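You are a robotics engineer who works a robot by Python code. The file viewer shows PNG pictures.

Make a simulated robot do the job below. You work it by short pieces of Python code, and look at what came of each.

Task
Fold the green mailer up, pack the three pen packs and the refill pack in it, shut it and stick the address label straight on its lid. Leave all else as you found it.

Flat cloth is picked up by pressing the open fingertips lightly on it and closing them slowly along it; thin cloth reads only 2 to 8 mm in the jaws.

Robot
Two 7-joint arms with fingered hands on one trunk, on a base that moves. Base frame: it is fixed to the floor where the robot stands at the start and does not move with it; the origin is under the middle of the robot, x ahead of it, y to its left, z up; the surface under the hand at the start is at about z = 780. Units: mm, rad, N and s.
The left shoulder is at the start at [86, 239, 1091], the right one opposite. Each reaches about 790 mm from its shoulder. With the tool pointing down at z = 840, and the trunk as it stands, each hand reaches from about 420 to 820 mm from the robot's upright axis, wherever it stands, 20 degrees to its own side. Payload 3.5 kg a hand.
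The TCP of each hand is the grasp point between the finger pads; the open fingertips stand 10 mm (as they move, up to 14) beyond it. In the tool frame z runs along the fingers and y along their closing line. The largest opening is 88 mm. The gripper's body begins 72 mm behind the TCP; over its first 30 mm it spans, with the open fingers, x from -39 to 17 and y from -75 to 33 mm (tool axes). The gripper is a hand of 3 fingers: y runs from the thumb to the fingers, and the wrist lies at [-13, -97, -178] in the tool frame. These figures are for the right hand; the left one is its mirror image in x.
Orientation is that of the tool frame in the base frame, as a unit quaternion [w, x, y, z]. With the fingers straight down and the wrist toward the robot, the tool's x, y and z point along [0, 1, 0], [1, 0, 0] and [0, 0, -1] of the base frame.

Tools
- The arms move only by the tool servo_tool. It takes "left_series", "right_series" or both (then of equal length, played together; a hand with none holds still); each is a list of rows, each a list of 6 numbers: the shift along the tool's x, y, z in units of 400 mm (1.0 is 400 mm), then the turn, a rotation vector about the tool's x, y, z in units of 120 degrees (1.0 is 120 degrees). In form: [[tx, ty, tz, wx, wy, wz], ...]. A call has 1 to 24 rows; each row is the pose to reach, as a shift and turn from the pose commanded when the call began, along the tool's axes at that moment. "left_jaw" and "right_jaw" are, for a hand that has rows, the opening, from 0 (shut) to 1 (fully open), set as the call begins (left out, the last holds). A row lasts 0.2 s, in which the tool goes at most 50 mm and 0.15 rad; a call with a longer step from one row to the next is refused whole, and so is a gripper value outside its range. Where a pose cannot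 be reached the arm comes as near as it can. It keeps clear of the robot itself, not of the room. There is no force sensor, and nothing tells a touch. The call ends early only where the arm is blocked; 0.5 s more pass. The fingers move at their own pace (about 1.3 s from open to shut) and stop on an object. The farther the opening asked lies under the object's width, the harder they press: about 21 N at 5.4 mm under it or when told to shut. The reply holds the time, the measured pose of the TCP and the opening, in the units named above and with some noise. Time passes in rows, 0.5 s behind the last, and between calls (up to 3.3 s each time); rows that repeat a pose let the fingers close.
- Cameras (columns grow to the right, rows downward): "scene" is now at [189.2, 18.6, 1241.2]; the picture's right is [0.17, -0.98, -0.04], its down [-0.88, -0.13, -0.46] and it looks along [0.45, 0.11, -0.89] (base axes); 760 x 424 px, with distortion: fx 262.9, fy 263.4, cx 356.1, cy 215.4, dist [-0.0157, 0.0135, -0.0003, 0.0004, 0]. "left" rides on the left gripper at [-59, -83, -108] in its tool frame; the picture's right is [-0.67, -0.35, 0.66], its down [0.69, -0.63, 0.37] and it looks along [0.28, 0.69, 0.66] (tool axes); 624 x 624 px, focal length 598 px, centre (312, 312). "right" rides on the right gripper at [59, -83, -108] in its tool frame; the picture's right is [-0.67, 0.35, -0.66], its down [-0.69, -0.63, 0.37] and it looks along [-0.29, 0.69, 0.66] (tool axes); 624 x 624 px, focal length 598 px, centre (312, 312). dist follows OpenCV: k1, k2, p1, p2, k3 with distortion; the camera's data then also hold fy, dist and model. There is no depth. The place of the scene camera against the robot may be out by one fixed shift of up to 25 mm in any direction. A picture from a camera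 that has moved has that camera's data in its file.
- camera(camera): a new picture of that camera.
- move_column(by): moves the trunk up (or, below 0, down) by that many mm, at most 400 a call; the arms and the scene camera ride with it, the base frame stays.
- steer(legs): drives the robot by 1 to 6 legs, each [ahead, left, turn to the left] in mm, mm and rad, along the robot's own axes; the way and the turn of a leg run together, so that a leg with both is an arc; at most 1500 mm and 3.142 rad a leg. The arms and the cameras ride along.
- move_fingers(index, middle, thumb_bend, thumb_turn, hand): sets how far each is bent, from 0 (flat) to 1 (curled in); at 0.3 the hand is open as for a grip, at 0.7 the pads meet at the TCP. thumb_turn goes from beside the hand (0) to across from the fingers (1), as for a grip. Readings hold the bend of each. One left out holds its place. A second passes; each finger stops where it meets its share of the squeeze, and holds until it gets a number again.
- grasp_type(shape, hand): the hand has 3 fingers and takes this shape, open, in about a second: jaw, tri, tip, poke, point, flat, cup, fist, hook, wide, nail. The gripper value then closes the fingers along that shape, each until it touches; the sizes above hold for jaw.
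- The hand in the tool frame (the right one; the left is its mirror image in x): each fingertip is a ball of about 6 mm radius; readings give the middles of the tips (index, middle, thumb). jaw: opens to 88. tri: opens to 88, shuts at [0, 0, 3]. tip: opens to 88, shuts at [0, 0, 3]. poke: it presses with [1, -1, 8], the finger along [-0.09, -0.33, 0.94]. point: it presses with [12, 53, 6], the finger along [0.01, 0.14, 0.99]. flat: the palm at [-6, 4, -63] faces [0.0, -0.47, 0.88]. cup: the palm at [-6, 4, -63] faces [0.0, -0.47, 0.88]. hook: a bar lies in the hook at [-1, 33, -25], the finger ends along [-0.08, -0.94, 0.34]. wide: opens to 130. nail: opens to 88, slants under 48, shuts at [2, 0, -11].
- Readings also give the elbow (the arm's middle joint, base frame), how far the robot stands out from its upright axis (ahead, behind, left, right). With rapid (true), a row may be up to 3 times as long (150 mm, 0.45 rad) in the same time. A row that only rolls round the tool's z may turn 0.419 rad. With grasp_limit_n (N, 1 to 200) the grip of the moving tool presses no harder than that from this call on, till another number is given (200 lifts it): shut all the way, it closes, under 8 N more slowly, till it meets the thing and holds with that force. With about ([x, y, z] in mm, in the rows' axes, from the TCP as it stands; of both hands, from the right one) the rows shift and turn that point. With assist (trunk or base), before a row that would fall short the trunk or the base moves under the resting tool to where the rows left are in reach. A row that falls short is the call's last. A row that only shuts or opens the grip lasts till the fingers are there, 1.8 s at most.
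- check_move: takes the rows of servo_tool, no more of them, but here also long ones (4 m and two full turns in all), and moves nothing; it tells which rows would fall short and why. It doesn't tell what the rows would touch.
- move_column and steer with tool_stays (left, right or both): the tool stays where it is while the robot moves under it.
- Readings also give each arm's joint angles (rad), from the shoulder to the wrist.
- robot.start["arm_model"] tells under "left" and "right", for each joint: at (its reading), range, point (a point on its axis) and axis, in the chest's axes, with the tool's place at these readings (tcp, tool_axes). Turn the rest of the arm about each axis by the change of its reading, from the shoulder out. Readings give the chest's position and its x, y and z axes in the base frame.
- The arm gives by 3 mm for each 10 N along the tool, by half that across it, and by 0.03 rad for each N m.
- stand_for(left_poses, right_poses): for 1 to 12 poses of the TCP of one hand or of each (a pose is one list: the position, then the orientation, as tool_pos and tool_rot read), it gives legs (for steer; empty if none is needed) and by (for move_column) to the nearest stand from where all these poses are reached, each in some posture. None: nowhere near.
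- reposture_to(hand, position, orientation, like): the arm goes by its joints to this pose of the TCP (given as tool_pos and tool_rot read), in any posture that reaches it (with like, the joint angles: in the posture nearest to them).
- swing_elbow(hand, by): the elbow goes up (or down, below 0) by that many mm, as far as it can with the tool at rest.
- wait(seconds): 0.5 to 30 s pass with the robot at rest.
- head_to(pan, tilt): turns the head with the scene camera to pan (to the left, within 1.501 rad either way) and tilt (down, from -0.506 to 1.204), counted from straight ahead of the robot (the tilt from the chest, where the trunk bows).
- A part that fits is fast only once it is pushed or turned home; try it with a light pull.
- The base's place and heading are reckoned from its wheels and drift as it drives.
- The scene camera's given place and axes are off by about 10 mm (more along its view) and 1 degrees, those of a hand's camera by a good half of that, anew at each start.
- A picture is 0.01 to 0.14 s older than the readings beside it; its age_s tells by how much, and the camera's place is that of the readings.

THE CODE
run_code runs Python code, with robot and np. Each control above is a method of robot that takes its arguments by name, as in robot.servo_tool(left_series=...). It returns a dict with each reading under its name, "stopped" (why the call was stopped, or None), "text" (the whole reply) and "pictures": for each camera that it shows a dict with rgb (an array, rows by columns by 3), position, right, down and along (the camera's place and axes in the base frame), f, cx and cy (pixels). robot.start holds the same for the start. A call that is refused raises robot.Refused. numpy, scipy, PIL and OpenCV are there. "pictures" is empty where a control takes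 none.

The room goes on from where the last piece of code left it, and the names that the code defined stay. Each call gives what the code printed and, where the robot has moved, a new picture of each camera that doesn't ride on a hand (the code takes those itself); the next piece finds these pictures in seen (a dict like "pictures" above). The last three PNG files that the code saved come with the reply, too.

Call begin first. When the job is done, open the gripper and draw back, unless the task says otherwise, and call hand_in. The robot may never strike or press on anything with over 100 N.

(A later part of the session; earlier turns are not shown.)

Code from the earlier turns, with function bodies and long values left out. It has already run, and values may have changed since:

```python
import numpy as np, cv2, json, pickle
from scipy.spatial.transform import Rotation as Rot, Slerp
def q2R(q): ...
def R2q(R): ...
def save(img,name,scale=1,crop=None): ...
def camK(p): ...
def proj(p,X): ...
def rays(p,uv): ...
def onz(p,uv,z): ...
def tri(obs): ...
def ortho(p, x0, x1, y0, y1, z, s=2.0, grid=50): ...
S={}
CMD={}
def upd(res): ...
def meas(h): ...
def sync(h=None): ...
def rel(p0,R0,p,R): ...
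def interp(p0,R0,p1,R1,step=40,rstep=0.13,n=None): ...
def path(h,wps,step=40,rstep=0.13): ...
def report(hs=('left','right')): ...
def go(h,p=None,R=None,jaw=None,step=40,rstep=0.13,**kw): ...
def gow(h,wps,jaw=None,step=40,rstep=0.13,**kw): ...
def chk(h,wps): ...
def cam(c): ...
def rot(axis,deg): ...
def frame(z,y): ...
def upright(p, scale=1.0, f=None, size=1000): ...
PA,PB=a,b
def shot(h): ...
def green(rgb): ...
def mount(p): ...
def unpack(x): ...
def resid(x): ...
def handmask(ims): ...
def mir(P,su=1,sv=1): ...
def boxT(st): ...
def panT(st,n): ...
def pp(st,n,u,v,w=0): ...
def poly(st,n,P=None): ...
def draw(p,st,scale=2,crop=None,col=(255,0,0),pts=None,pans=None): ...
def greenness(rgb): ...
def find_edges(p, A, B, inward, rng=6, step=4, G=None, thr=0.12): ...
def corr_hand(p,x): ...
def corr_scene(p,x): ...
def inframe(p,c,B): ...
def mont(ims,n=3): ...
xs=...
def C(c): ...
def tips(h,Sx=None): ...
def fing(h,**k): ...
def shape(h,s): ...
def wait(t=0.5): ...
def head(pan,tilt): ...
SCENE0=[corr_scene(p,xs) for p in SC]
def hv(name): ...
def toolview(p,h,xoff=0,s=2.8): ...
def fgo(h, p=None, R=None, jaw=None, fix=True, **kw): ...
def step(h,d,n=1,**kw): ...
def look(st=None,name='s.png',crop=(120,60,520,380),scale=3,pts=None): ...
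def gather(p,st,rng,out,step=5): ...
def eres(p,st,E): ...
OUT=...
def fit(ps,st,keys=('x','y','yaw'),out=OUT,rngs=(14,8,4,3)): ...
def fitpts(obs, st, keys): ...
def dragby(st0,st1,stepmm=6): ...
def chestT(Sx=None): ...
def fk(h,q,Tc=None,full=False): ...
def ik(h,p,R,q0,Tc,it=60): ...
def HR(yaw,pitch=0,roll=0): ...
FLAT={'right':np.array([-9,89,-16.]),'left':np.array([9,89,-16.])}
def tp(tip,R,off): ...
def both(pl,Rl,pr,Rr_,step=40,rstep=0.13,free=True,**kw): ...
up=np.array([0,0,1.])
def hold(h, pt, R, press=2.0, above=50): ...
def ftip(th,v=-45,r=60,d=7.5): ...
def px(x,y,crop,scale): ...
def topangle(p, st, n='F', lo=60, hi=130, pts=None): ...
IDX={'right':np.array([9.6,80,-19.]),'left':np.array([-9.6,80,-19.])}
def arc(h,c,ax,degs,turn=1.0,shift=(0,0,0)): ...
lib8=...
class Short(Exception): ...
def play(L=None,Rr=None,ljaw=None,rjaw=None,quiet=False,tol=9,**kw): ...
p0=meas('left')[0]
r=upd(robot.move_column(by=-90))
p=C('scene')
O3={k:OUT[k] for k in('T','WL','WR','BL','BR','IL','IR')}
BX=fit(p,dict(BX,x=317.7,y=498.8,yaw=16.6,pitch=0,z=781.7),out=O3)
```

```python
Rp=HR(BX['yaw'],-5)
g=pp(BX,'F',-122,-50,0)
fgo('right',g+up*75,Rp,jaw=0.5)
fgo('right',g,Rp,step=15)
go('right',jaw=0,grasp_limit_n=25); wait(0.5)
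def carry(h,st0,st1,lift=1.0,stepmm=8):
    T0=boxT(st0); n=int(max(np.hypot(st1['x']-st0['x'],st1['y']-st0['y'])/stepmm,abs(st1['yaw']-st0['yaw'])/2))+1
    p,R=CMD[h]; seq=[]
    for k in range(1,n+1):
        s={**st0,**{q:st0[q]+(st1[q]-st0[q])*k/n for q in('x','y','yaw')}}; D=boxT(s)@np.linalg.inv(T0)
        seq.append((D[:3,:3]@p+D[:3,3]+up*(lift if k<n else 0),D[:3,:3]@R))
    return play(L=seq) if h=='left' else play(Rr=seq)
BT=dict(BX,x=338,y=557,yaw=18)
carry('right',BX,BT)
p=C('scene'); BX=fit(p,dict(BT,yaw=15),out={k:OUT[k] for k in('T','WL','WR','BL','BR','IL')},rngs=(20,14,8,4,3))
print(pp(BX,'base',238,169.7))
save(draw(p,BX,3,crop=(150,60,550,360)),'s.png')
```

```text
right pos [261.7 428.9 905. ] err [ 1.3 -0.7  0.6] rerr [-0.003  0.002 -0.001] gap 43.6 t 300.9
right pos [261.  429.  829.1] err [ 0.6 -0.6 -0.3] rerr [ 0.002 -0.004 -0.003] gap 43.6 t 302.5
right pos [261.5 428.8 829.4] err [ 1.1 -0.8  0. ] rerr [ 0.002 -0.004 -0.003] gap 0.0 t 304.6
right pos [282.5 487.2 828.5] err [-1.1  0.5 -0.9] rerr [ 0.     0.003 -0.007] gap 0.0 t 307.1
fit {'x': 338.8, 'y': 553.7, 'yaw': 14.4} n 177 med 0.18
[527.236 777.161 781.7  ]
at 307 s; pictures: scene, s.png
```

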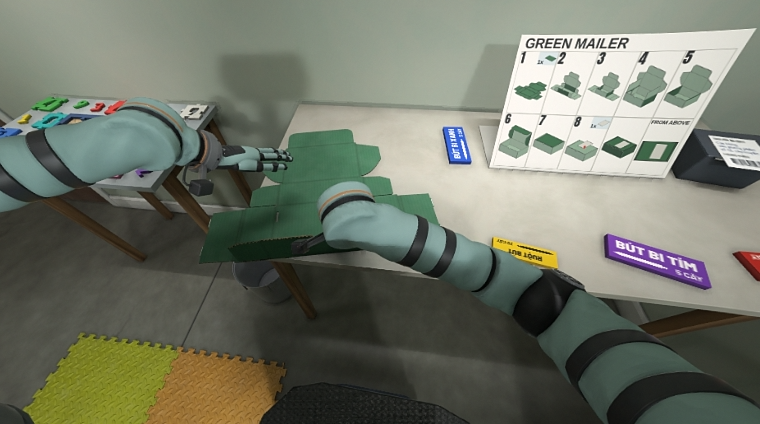

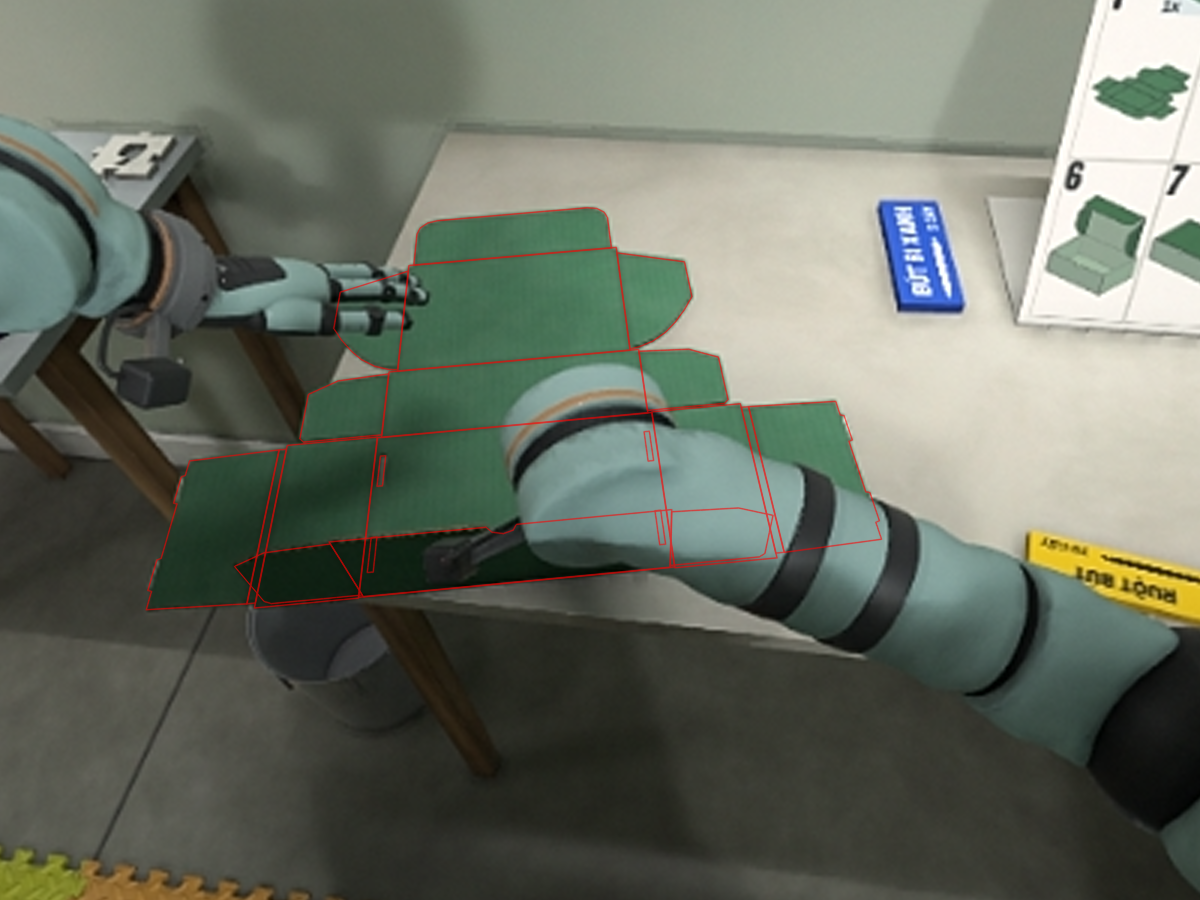

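```python
carry('right',BX,dict(BX,x=332,y=566,yaw=19))
go('right',jaw=0.4); step('right',[0,0,90],n=4)
fgo('right',[340,330,930],HR(70,5),fix=False); shape('right','flat')
fing('left',thumb_bend=0,thumb_turn=0)
fgo('left',[330,800,930],HR(-45,10),fix=False)
r=upd(robot.steer(legs=[[60,0,0]])); sync(); print(S['robot x, y, heading'])
head(0.35,0.8)
p=C('scene'); BX=fit(p,dict(BX,x=332,y=566,yaw=19),out={k:OUT[k] for k in('T','WL','WR','BL','BR','IL','IR')})
print(pp(BX,'base',238,169.7))
save(draw(p,BX,3,crop=(150,60,550,360)),'s.png')
save(ortho(p,200,750,300,900,780,1.6),'o.png')
```

```text
right pos [283.1 495.6 829. ] err [ 0.8  0.8 -0.4] rerr [ 0.001 -0.004 -0.006] gap 0.0 t 308.1
right pos [282.9 495.6 829. ] err [ 0.6  0.8 -0.4] rerr [ 0.001 -0.003 -0.004] gap 33.9 t 309.7
right pos [340.  328.3 929.2] err [ 0.  -1.7 -0.8] rerr [ 0.005 -0.004  0.003] gap 34.4 t 313.0
left pos [330.2 801.6 932.3] err [0.2 1.6 2.3] rerr [-0.003 -0.001 -0.003] gap 138.9 t 317.4
[-103.2, 390.8, -0.002]
fit {'x': 338.0, 'y': 561.7, 'yaw': 14.5} n 234 med 0.22
[525.931 785.539 781.7  ]
at 320 s; pictures: scene, s.png, o.png
```

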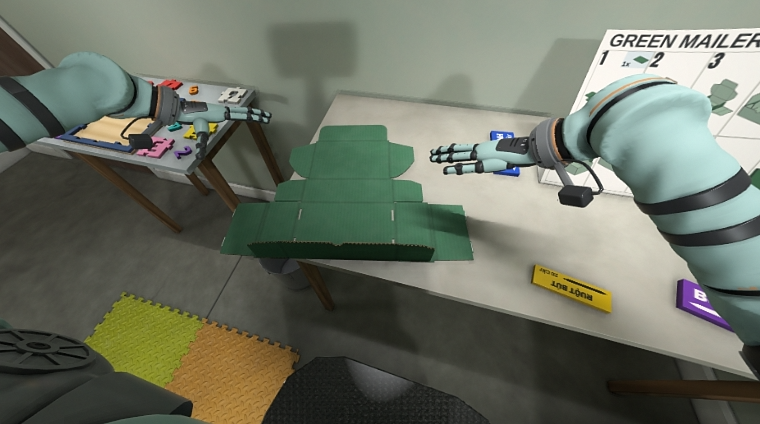

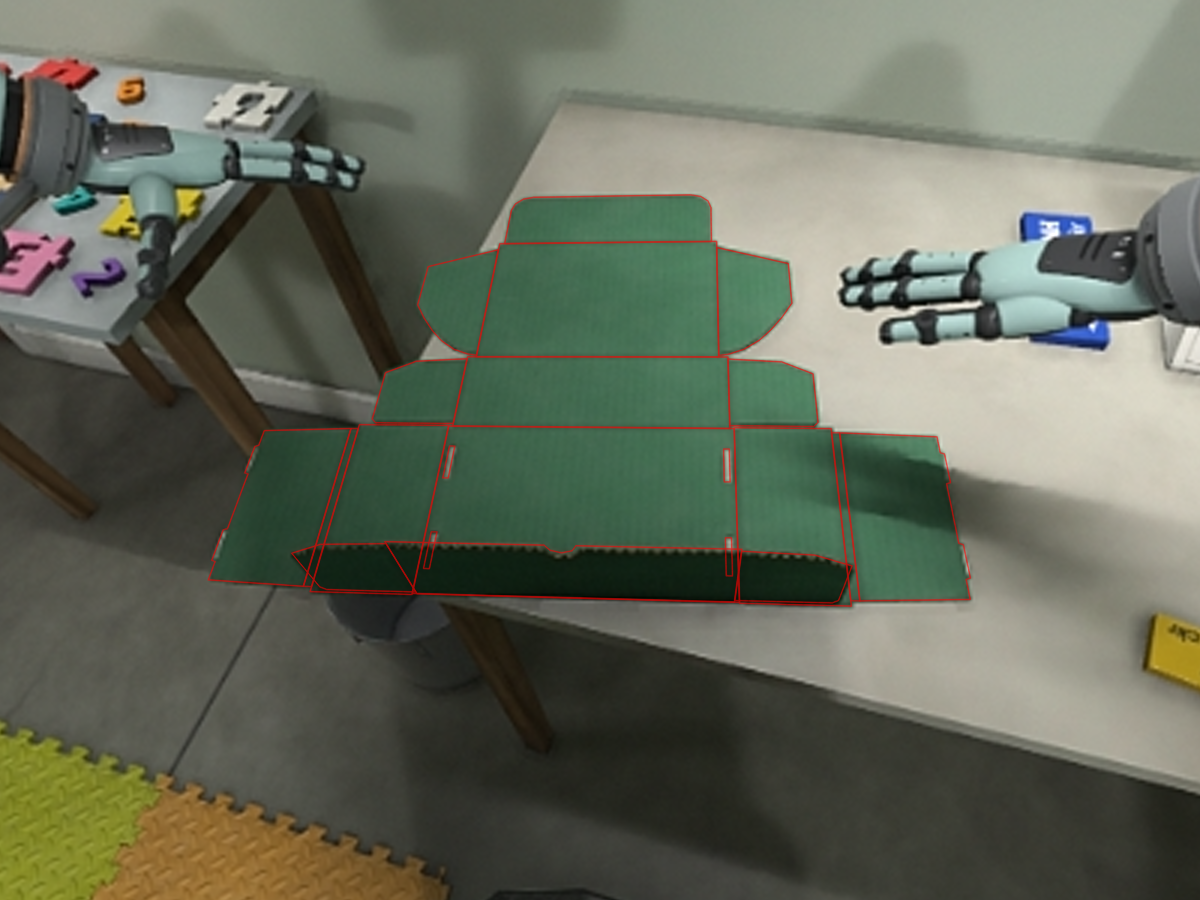

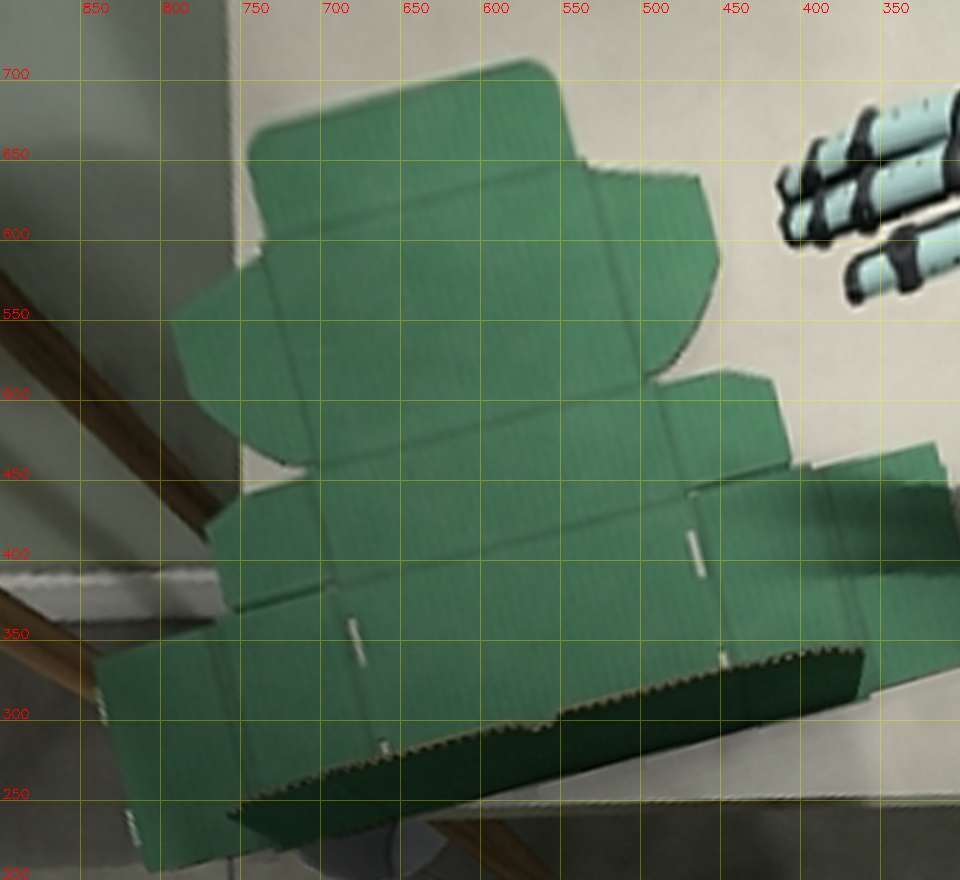

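```python
def holdflat(h,pt,R,press=5,above=60):
    pt=np.array(pt,float)
    fgo(h,*tp(pt+up*above,R,FLAT[h]),fix=False); fgo(h,*tp(pt+up*14,R,FLAT[h]))
    tz=tips(h)[:2,2].min()-6
    step(h,[0,0,pt[2]-tz-press],n=3); report([h]); print(tips(h),S[h+'_bend'])
def ltip(th,v=138,u=232,d=8): return pp(dict(BX,B=th),'WL',u,v,-d)
def lR(th): 
    f=min(1,max(0,(th-10)/70)); return HR(-55-29*f,25-10*f)
chk('left',[tp([500,830,830],lR(0),IDX['left']),tp([500,815,765],lR(0),IDX['left']),tp([516,765,765],lR(0),IDX['left'])]+[tp(ltip(t),lR(t),IDX['left']) for t in(15,40,70,100,130,150)])
holdflat('right',pp(BX,'base',5,-40),HR(97,8))
fgo('left',*tp([490,825,850],lR(0),IDX['left']),fix=False)
fgo('left',*tp([490,815,764],lR(0),IDX['left']))
go('left',*tp([516,766,764],lR(0),IDX['left']),step=12); print(tips('left'))
go('left',*tp([515,765,812],lR(0),IDX['left']),step=8)
p=look(dict(BX,B=12),crop=(150,60,550,360),pts=tips('left'))
```

```text
left hand would fall short: row 1, 2, 3, 4 (row 1: the arm is stretched; short by 21.0 mm and 0.035 rad; another posture of the arm reaches the last pose; with assist the robot looks for a place from which the rows are in reach)
left fingertips at the last pose, as now bent (base frame): [[246.0, 680.0, 868.0], [266.0, 674.0, 867.0], [153.0, 801.0, 891.0]]
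right pos [354.6 438.1 811.7] err [ 0.2  0.3 -1.8] rerr [-0.001  0.003  0.   ] gap 0.0 t 322.1
right pos [354.5 437.4 765.6] err [ 0.1 -0.4 -1.9] rerr [ 0.003 -0.004 -0.   ] gap 0.0 t 323.6
right pos [354.4 435.6 756.8] err [ 0.  -2.2  0.2] rerr [ 0.005 -0.004  0.002] gap 0.0 t 324.6
[[335.421 513.017 789.153]
 [352.782 522.567 787.477]
 [315.407 473.355 802.274]] [0.0, 0.0, 0.7, 0.0]
left hand would fall short: row 5 (row 5: the arm is stretched; short by 7.0 mm and 0.017 rad; the last pose is in reach with the trunk moved by -100.0 mm; with assist the robot looks for a place from which the rows are in reach)
left fingertips at the last pose, as now bent (base frame): [[490.0, 824.0, 852.0], [511.0, 828.0, 852.0], [349.0, 886.0, 851.0]]
Traceback (most recent call last):
  File "code42", line 12, in <module>
    fgo('left',*tp([490,825,850],lR(0),IDX['left']),fix=False)
    ~~~^^^^^^^^^^^^^^^^^^^^^^^^^^^^^^^^^^^^^^^^^^^^^^^^^^^^^^^
Short: would fall short; nothing moved in this call
at 325 s; pictures: scene
```

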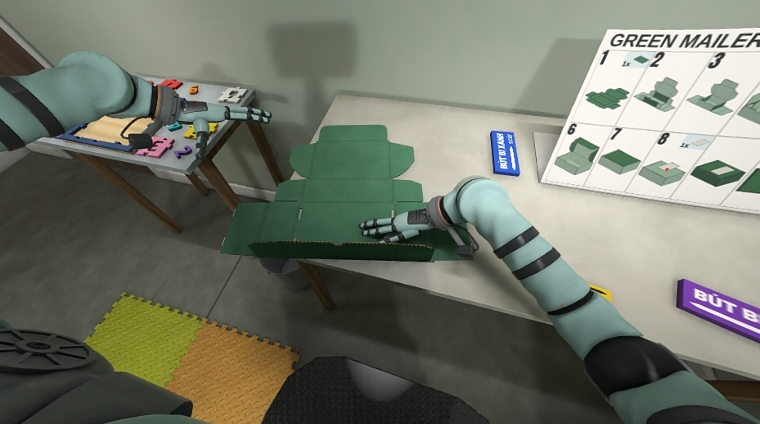

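```python
step('right',[0,0,40],n=2)
r=upd(robot.move_column(by=-100,tool_stays='both')); print(r['stopped'],[l for l in r['text'].split('\n') if 'short' in l],S['chest position'],S['chest axes'][0],S['left_tool_pos'],S['right_tool_pos']); sync()
def lR(th): 
    f=min(1,max(0,(th-10)/70)); return HR(-52-32*f,20-5*f)
chk('left',[tp([490,820,850],lR(0),IDX['left']),tp([490,810,765],lR(0),IDX['left']),tp([516,765,765],lR(0),IDX['left'])]+[tp(ltip(t),lR(t),IDX['left']) for t in(15,40,70,100,130,150)])
head(0.35,0.65)
p=C('scene'); BX=fit(p,BX,out={k:OUT[k] for k in('T','WL','WR','BL','IL')})
save(draw(p,BX,3,crop=(150,60,550,360)),'s.png')
```

```text
None [] [-62.3, 388.1, 1082.7] [0.9749, -0.0044, -0.2225] [390.5, 801.4, 933.4] [353.4, 438.0, 796.6]
every row is in reach
left fingertips at the last pose, as now bent (base frame): [[246.0, 680.0, 868.0], [266.0, 674.0, 866.0], [153.0, 802.0, 890.0]]
fit {'x': 338.3, 'y': 561.5, 'yaw': 14.6} n 181 med 0.23
at 328 s; pictures: scene, s.png
```

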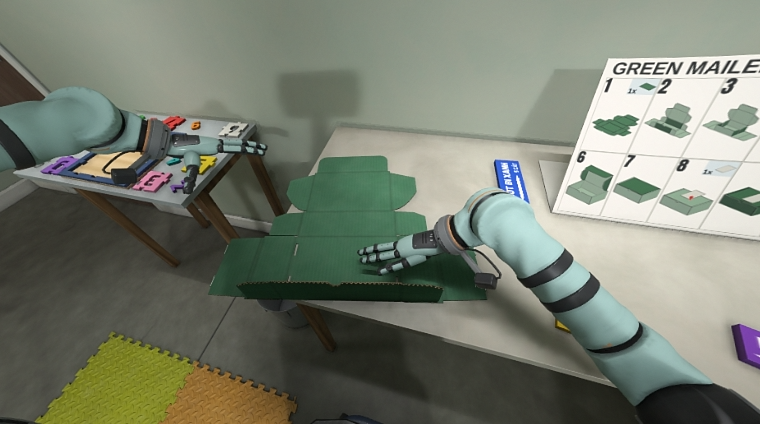

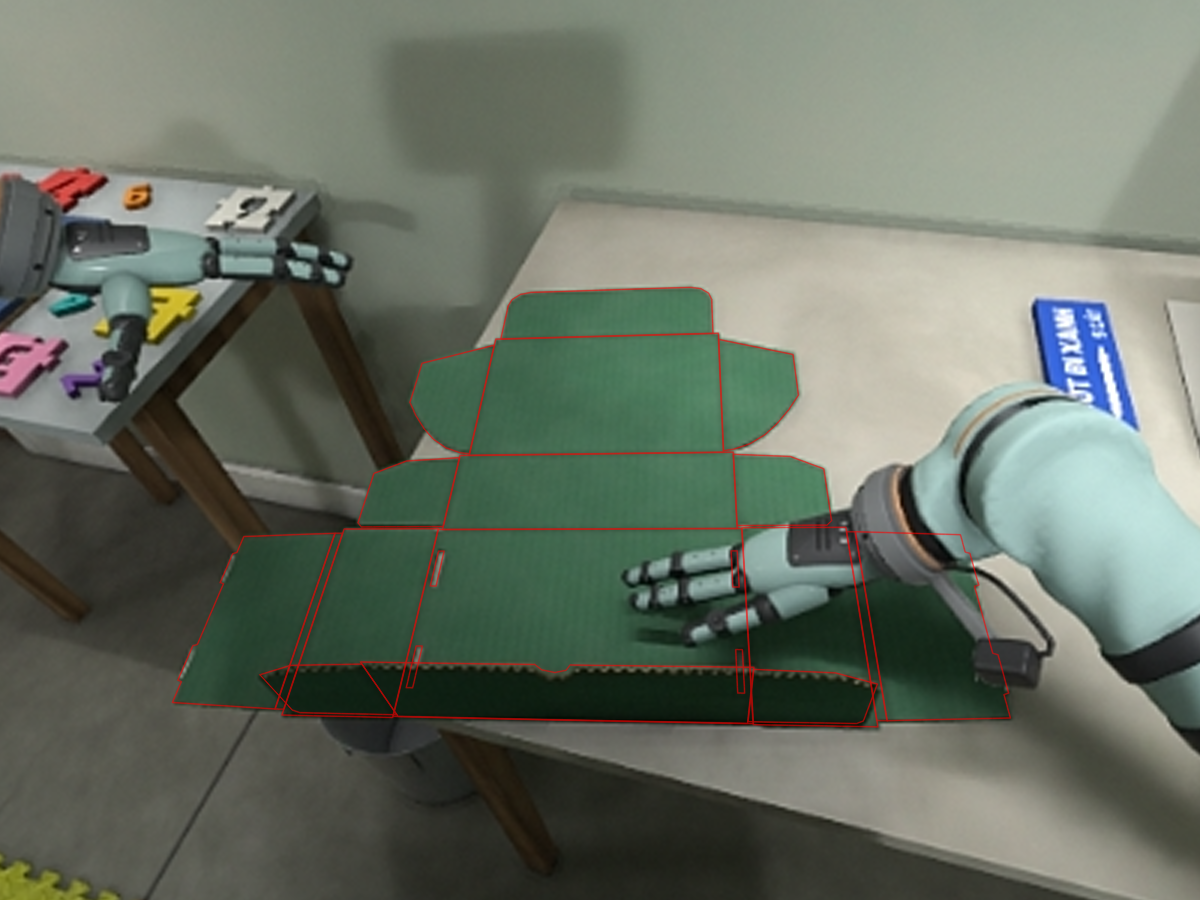

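```python
holdflat('right',pp(BX,'base',5,-40),HR(97,8),press=8,above=30)
fgo('left',*tp([492,820,850],lR(0),IDX['left']),fix=False)
fgo('left',*tp([495,812,764],lR(0),IDX['left']))
go('left',*tp([517,767,764],lR(0),IDX['left']),step=12); print(tips('left'))
go('left',*tp([516,766,812],lR(0),IDX['left']),step=8)
p=look(dict(BX,B=12),crop=(150,60,550,360),pts=tips('left'))
```

```text
right pos [356.  435.7 781.7] err [ 1.2 -2.  -1.8] rerr [ 0.001 -0.005  0.002] gap 0.0 t 328.3
right pos [354.7 437.5 767.6] err [-0.1 -0.2  0.1] rerr [-0.001 -0.    -0.002] gap 0.0 t 329.5
right pos [353.5 439.7 755.5] err [-1.3  2.   4.3] rerr [ 0.013 -0.002 -0.002] gap 0.0 t 330.5
[[335.432 514.203 788.098]
 [351.847 527.566 788.371]
 [314.774 477.235 801.383]] [0.0, 0.0, 0.7, 0.0]
left pos [459.3 881.6 805.7] err [2.  1.6 0.9] rerr [-0.004  0.002  0.   ] gap 138.9 t 332.7
left pos [457.8 872.  719.9] err [-2.5 -0.   1.1] rerr [ 0.003 -0.    -0.001] gap 138.9 t 335.2
left pos [480.4 824.8 720. ] err [-1.9 -2.2  1.2] rerr [ 0.003 -0.    -0.001] gap 138.9 t 336.6
[[515.258 763.638 765.801]
 [535.597 768.934 765.763]
 [371.071 818.678 776.713]]
left pos [479.7 825.1 769.2] err [-1.6 -0.9  2.4] rerr [ 0.005 -0.001 -0.001] gap 138.4 t 338.5
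at 338 s; pictures: scene, s.png
```

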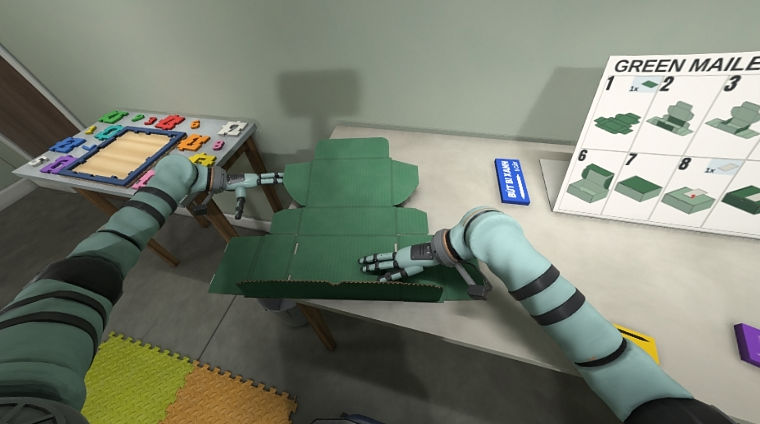

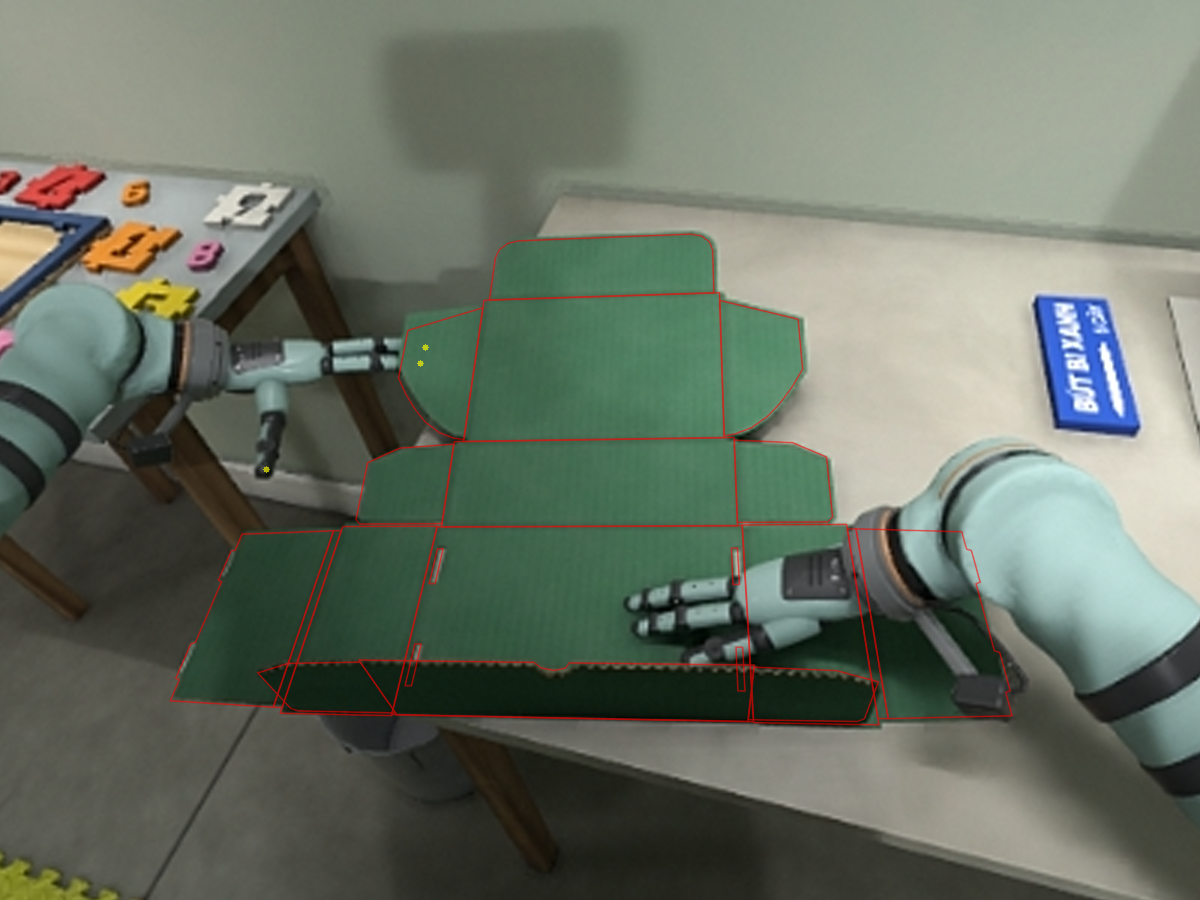

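```python
def lp(th):
    f=min(1,max(0,(th-12)/60))
    return tp(ltip(th,v=147-40*f,u=232,d=8),HR(-52-34*f,20-5*f),IDX['left'])
gow('left',[lp(t) for t in range(16,45,4)])
p=look(dict(BX,B=44),'a.png',crop=(150,20,550,340),pts=tips('left'))
gow('left',[lp(t) for t in range(48,81,4)])
p=look(dict(BX,B=80),crop=(150,20,550,340),pts=tips('left'))
report()
```

```text
left pos [477.7 803.3 844.2] err [-1.1  1.7  0.7] rerr [ 0.005 -0.     0.005] gap 138.4 t 340.5
left pos [419.8 764.4 898.9] err [-2.2 -1.1  2.3] rerr [ 0.003 -0.001  0.001] gap 138.6 t 343.0
left pos [419.8 764.4 898.9] err [-2.2 -1.1  2.3] rerr [ 0.003 -0.001  0.001] gap 138.6 t 343.0
right pos [354.6 438.8 755.9] err [-0.2  1.1  4.7] rerr [ 0.025 -0.003 -0.   ] gap 80.7 t 343.0
at 343 s; pictures: scene, a.png, s.png
```

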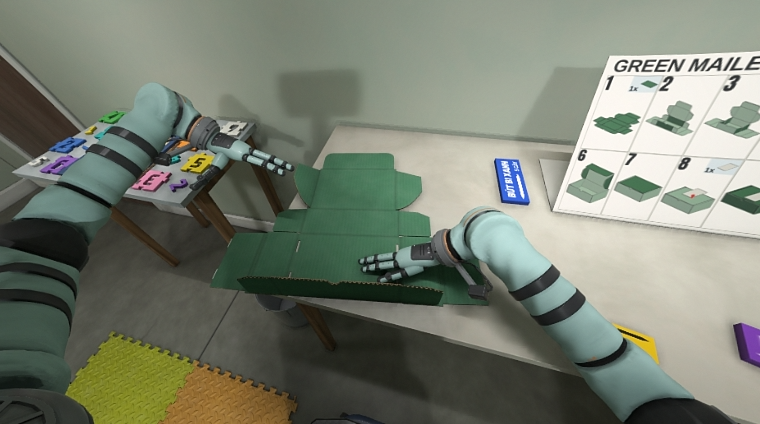

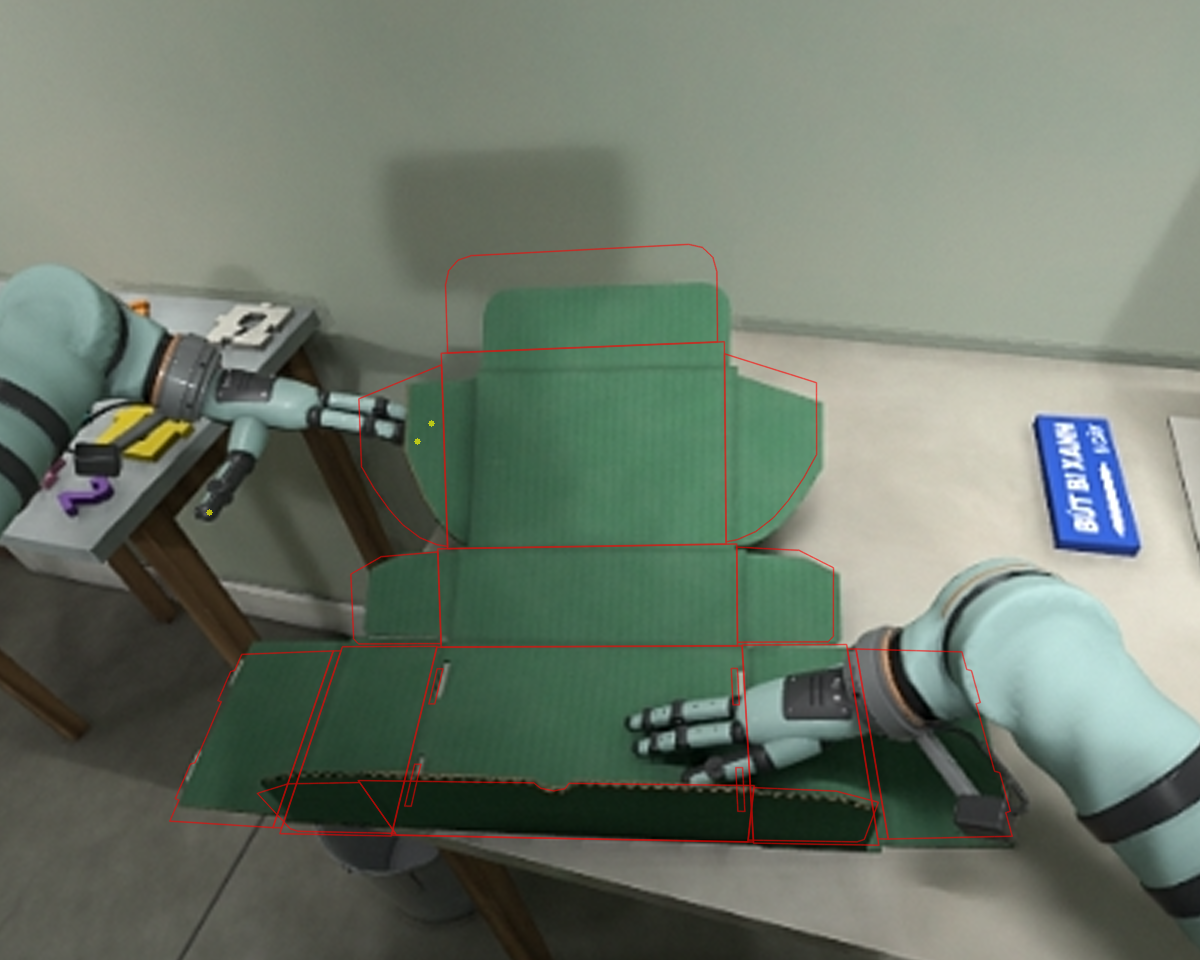

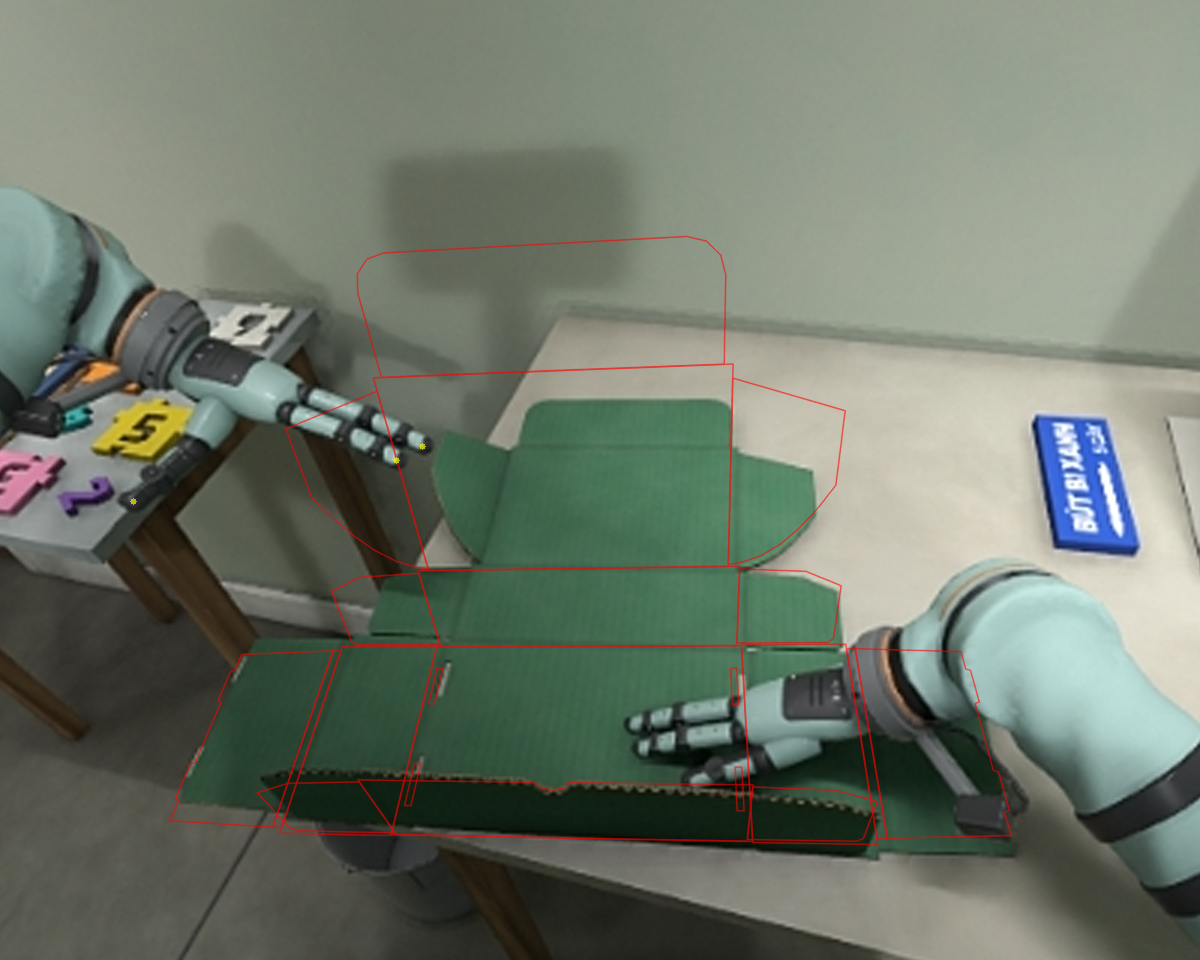

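```python
B2=fit(p,dict(BX,yaw=12,B=5,lid=0,WL=45),keys=('x','y','yaw'),out={k:OUT[k] for k in('IL','SL')},rngs=(8,4,3))
B2=fit(p,B2,keys=('x','y','yaw','B','lid','WL'),out={k:OUT[k] for k in('T','WL','WR','BL','BR','IL','SL')},rngs=(10,8,4,3))
save(draw(p,B2,3,crop=(150,20,550,340)),'s.png')
print(pp(B2,'lid',238,104.6),pp(B2,'lid',294,104.6),pp(B2,'WL',238,169.7))
a=C('right'); save(draw(a,B2,1.3),'b.png')
```

```text
fit {'x': 341.2, 'y': 559.7, 'yaw': 11.9} n 66 med 0.26
fit {'x': 340.8, 'y': 559.4, 'yaw': 11.7, 'B': 2.2, 'lid': -1.5, 'WL': 47.9} n 222 med 0.14
[552.51  710.176 785.666] [607.336 721.56  786.363] [543.043 752.812 833.942]
at 343 s; pictures: s.png, b.png
```

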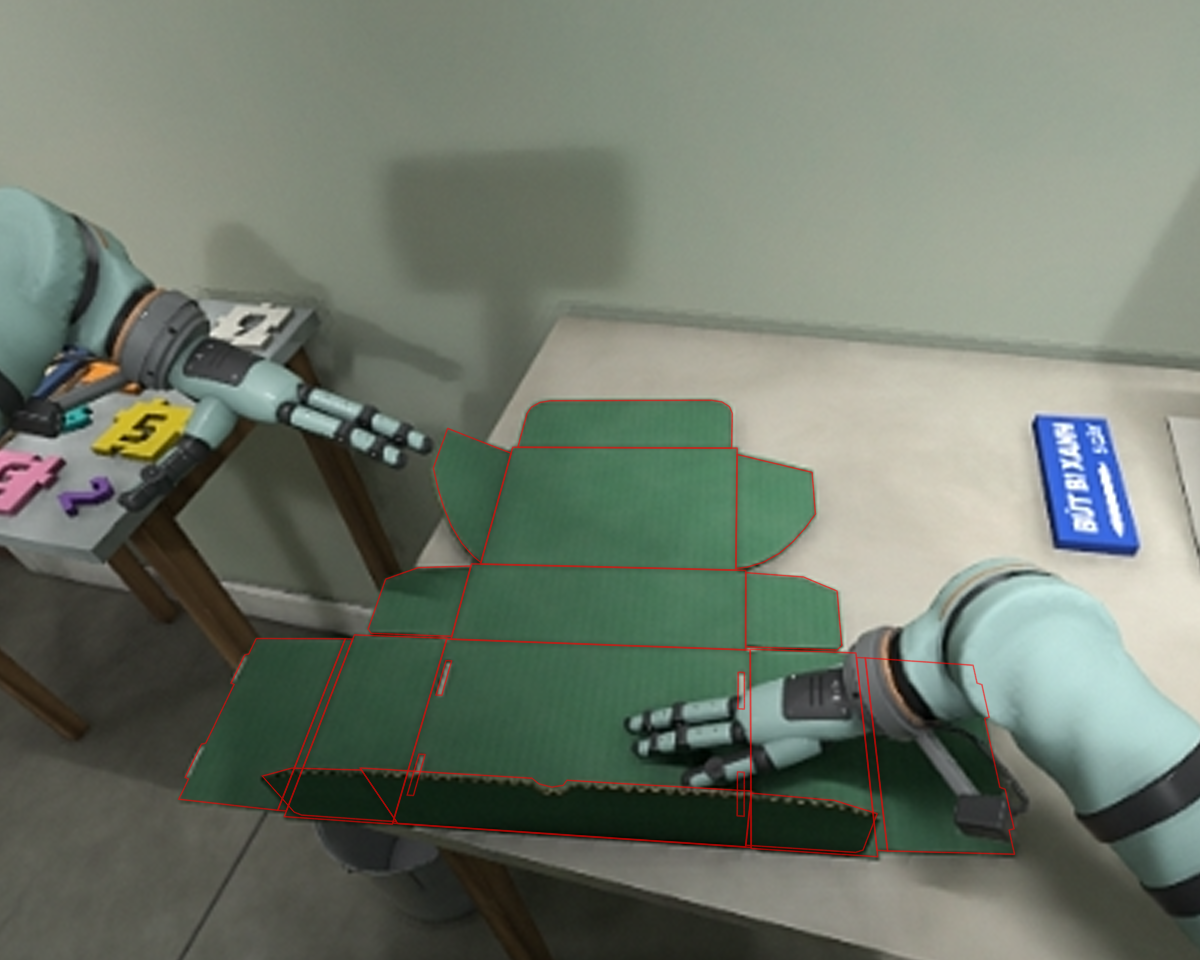

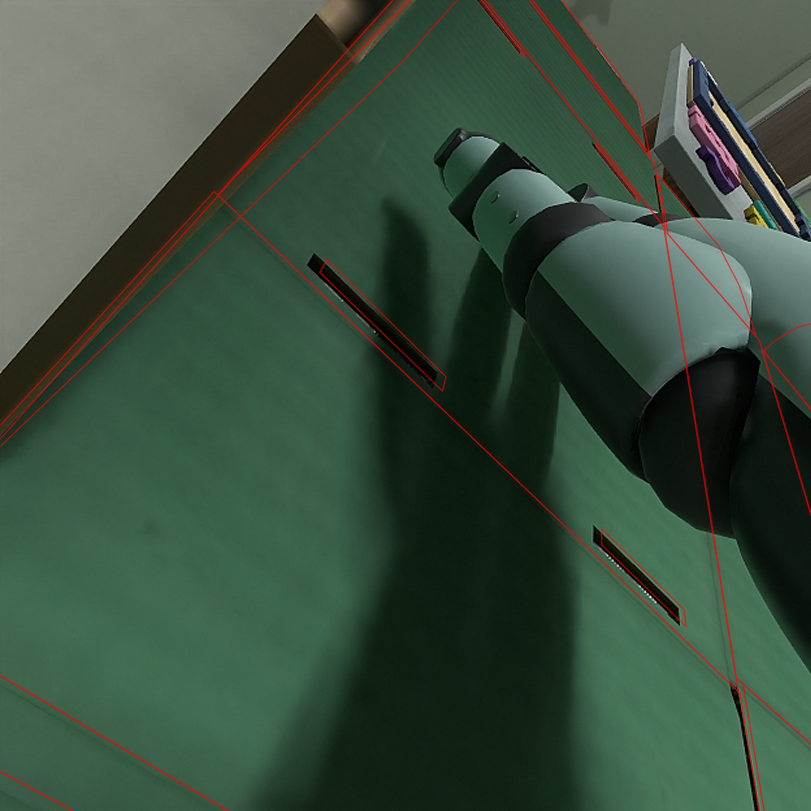

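```python
BX=dict(B2,B=0,lid=0)
sync('right'); step('right',[0,0,110],n=4)
fgo('left',[380,860,930],HR(-50,10),fix=False)
fgo('right',[300,440,940],HR(30,0),fix=False); shape('right','jaw')
Rp=HR(BX['yaw'],-8)
g=pp(BX,'F',-122,-50,0)
fgo('right',g+up*75,Rp,jaw=0.5)
fgo('right',g,Rp,step=15)
go('right',jaw=0,grasp_limit_n=25); wait(0.5)
carry('right',BX,dict(BX,x=338,y=594,yaw=28))
p=C('scene'); BX=fit(p,dict(BX,x=340,y=590,yaw=24),out={k:OUT[k] for k in('T','WL','WR','BL','BR','IL')},rngs=(20,14,8,4,3))
print(pp(BX,'lid',225,104.6))
save(draw(p,BX,3,crop=(120,60,520,360)),'s.png')
```

```text
left pos [380.7 859.8 930.5] err [ 0.7 -0.2  0.5] rerr [-0.003  0.003 -0.002] gap 138.6 t 345.7
right pos [299.9 443.1 937.1] err [-0.1  3.1 -2.9] rerr [0.003 0.001 0.007] gap 80.7 t 348.1
right pos [278.6 495.1 903.4] err [-0.4 -0.4 -1. ] rerr [-0.003 -0.001 -0.006] gap 43.9 t 350.1
right pos [280.  492.3 828.6] err [ 1.  -3.2 -0.8] rerr [0.005 0.002 0.007] gap 43.9 t 352.2
right pos [279.5 492.5 828.6] err [ 0.5 -3.  -0.8] rerr [0.005 0.002 0.007] gap 0.0 t 354.7
right pos [298.8 514.3 829.6] err [ 2.2 -1.1  0.2] rerr [ 0.005 -0.003  0.005] gap 0.0 t 357.5
fit {'x': 341.8, 'y': 591.5, 'yaw': 24.5} n 195 med 0.23
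[503.338 779.824 781.7  ]
at 357 s; pictures: scene, s.png
```

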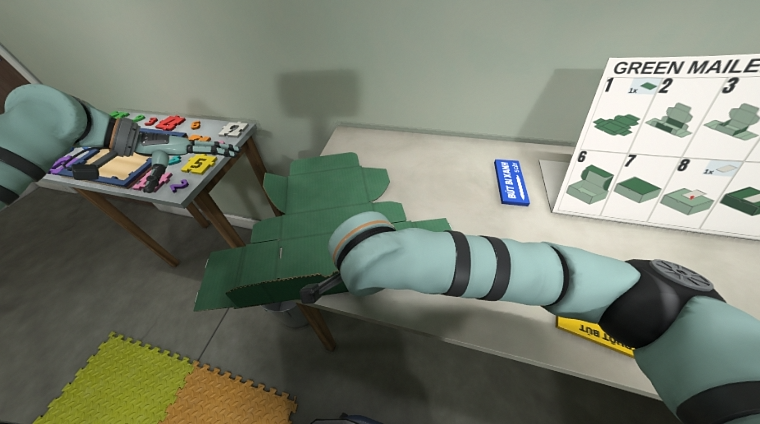

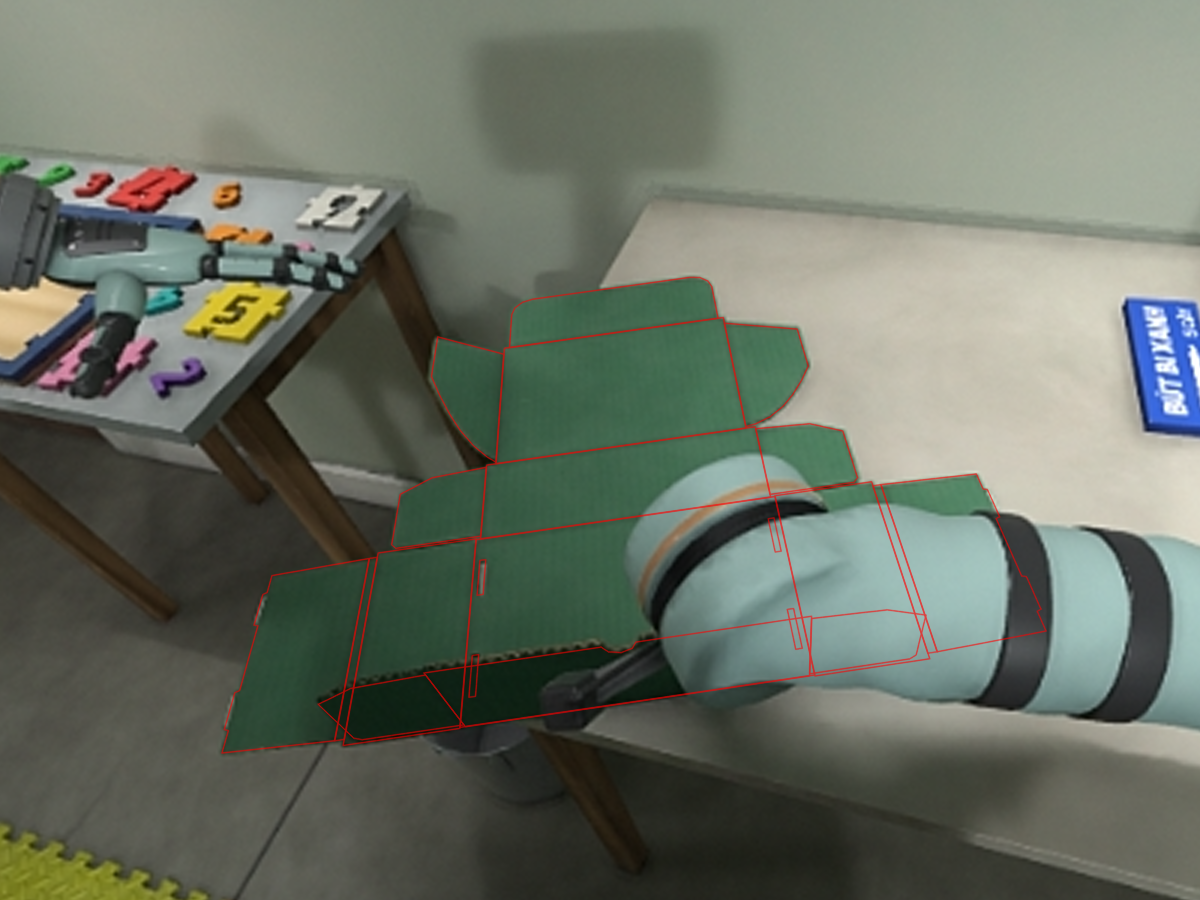

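```python
go('right',jaw=0.4); step('right',[0,0,100],n=4)
fgo('right',pp(BX,'base',5,-10,130),HR(95),jaw=1,fix=False)
p=C('scene'); BX=fit(p,BX,out={k:OUT[k] for k in('T','WL','BL','IL','SL')},rngs=(6,4,3))
hold('right',pp(BX,'base',5,-10),HR(95),press=6,above=40)
def lp(th,u=222,v0=85,v1=60):
    f=min(1,max(0,(th-10)/60))
    return tp(pp(dict(BX,B=th),'lid',u,v0+(v1-v0)*f,-8),HR(-58-20*f,27-10*f),IDX['left'])
R0_=lp(0)[1]; t0=pp(BX,'lid',222,85); print(t0)
chk('left',[tp([t0[0]-20,t0[1]+90,850],R0_,IDX['left']),tp([t0[0]-20,t0[1]+80,764],R0_,IDX['left'])]+[lp(t) for t in(0,20,40,70,100)])
```

```text
right pos [298.8 514.3 829.6] err [ 2.2 -1.1  0.2] rerr [ 0.005 -0.003  0.005] gap 34.3 t 359.0
right pos [351.1 585.8 910.1] err [ 0.6  1.4 -1.6] rerr [ 0.002  0.006 -0.001] gap 85.0 t 362.7
fit {'x': 341.4, 'y': 592.2, 'yaw': 24.4} n 144 med 0.41
right pos [350.1 584.2 819.9] err [ 0.  -1.  -1.8] rerr [-0.008 -0.006 -0.003] gap 85.0 t 363.9
right pos [349.7 585.7 798.4] err [-0.4  0.5  0.7] rerr [0.002 0.002 0.007] gap 85.0 t 365.0
right pos [349.8 586.5 789.9] err [-0.3  1.3  5.7] rerr [ 0.014 -0.001 -0.001] gap 84.3 t 365.9
[508.481 761.291 781.7  ]
left hand would fall short: row 1, 2, 3 (row 1: the arm is stretched; short by 17.0 mm and 0.035 rad; another posture of the arm reaches the last pose; with assist the robot looks for a place from which the rows are in reach)
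left fingertips at the last pose, as now bent (base frame): [[369.0, 671.0, 931.0], [388.0, 665.0, 929.0], [263.0, 781.0, 947.0]]
at 366 s; pictures: scene
```

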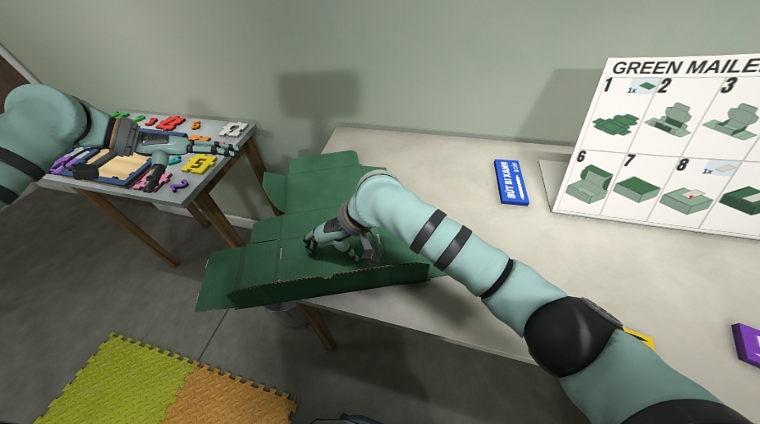

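```python
def lp(th,u=218,v0=83,v1=58):
    f=min(1,max(0,(th-10)/60))
    return tp(pp(dict(BX,B=th),'lid',u,v0+(v1-v0)*f,-8),HR(-50-28*f,22-5*f),IDX['left'])
R0_=lp(0)[1]; t0=pp(BX,'lid',218,83); print(t0)
fing('left',thumb_bend=0,thumb_turn=1)
chk('left',[tp([470,850,850],R0_,IDX['left']),tp([470,845,764],R0_,IDX['left'])]+[lp(t) for t in(0,20,40,70,100)])
fgo('left',*tp([470,850,860],R0_,IDX['left']),fix=False)
fgo('left',*tp([470,845,764],R0_,IDX['left']))
go('left',*tp([t0[0],t0[1]+2,764],R0_,IDX['left']),step=15); print(tips('left'))
gow('left',[tp([t0[0],t0[1]+2,790],R0_,IDX['left'])]+[lp(t) for t in range(8,33,4)],step=10)
p=look(dict(BX,B=30),'a.png',crop=(120,20,520,340),pts=tips('left'))
```

```text
[505.664 757.818 781.7  ]
every row is in reach
left fingertips at the last pose, as now bent (base frame): [[370.0, 669.0, 927.0], [390.0, 663.0, 925.0], [298.0, 794.0, 886.0]]
left pos [435.  906.4 811.1] err [ 0.7 -1.1 -1.3] rerr [-0.    -0.004  0.001] gap 130.0 t 369.1
left pos [435.1 904.4 714.8] err [ 0.8  1.9 -1.6] rerr [-0.002  0.002  0.   ] gap 132.0 t 371.6
left pos [473.1 816.9 715.4] err [ 3.2 -0.5 -1. ] rerr [ 0.003 -0.002  0.002] gap 131.9 t 373.5
[[508.84  760.629 764.935]
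 [528.638 763.673 763.485]
 [431.441 864.179 695.952]]
left pos [468.5 804.5 803.3] err [ 0.7 -2.  -2.3] rerr [ 0.001 -0.004  0.002] gap 130.9 t 376.8
at 377 s; pictures: scene, a.png
```

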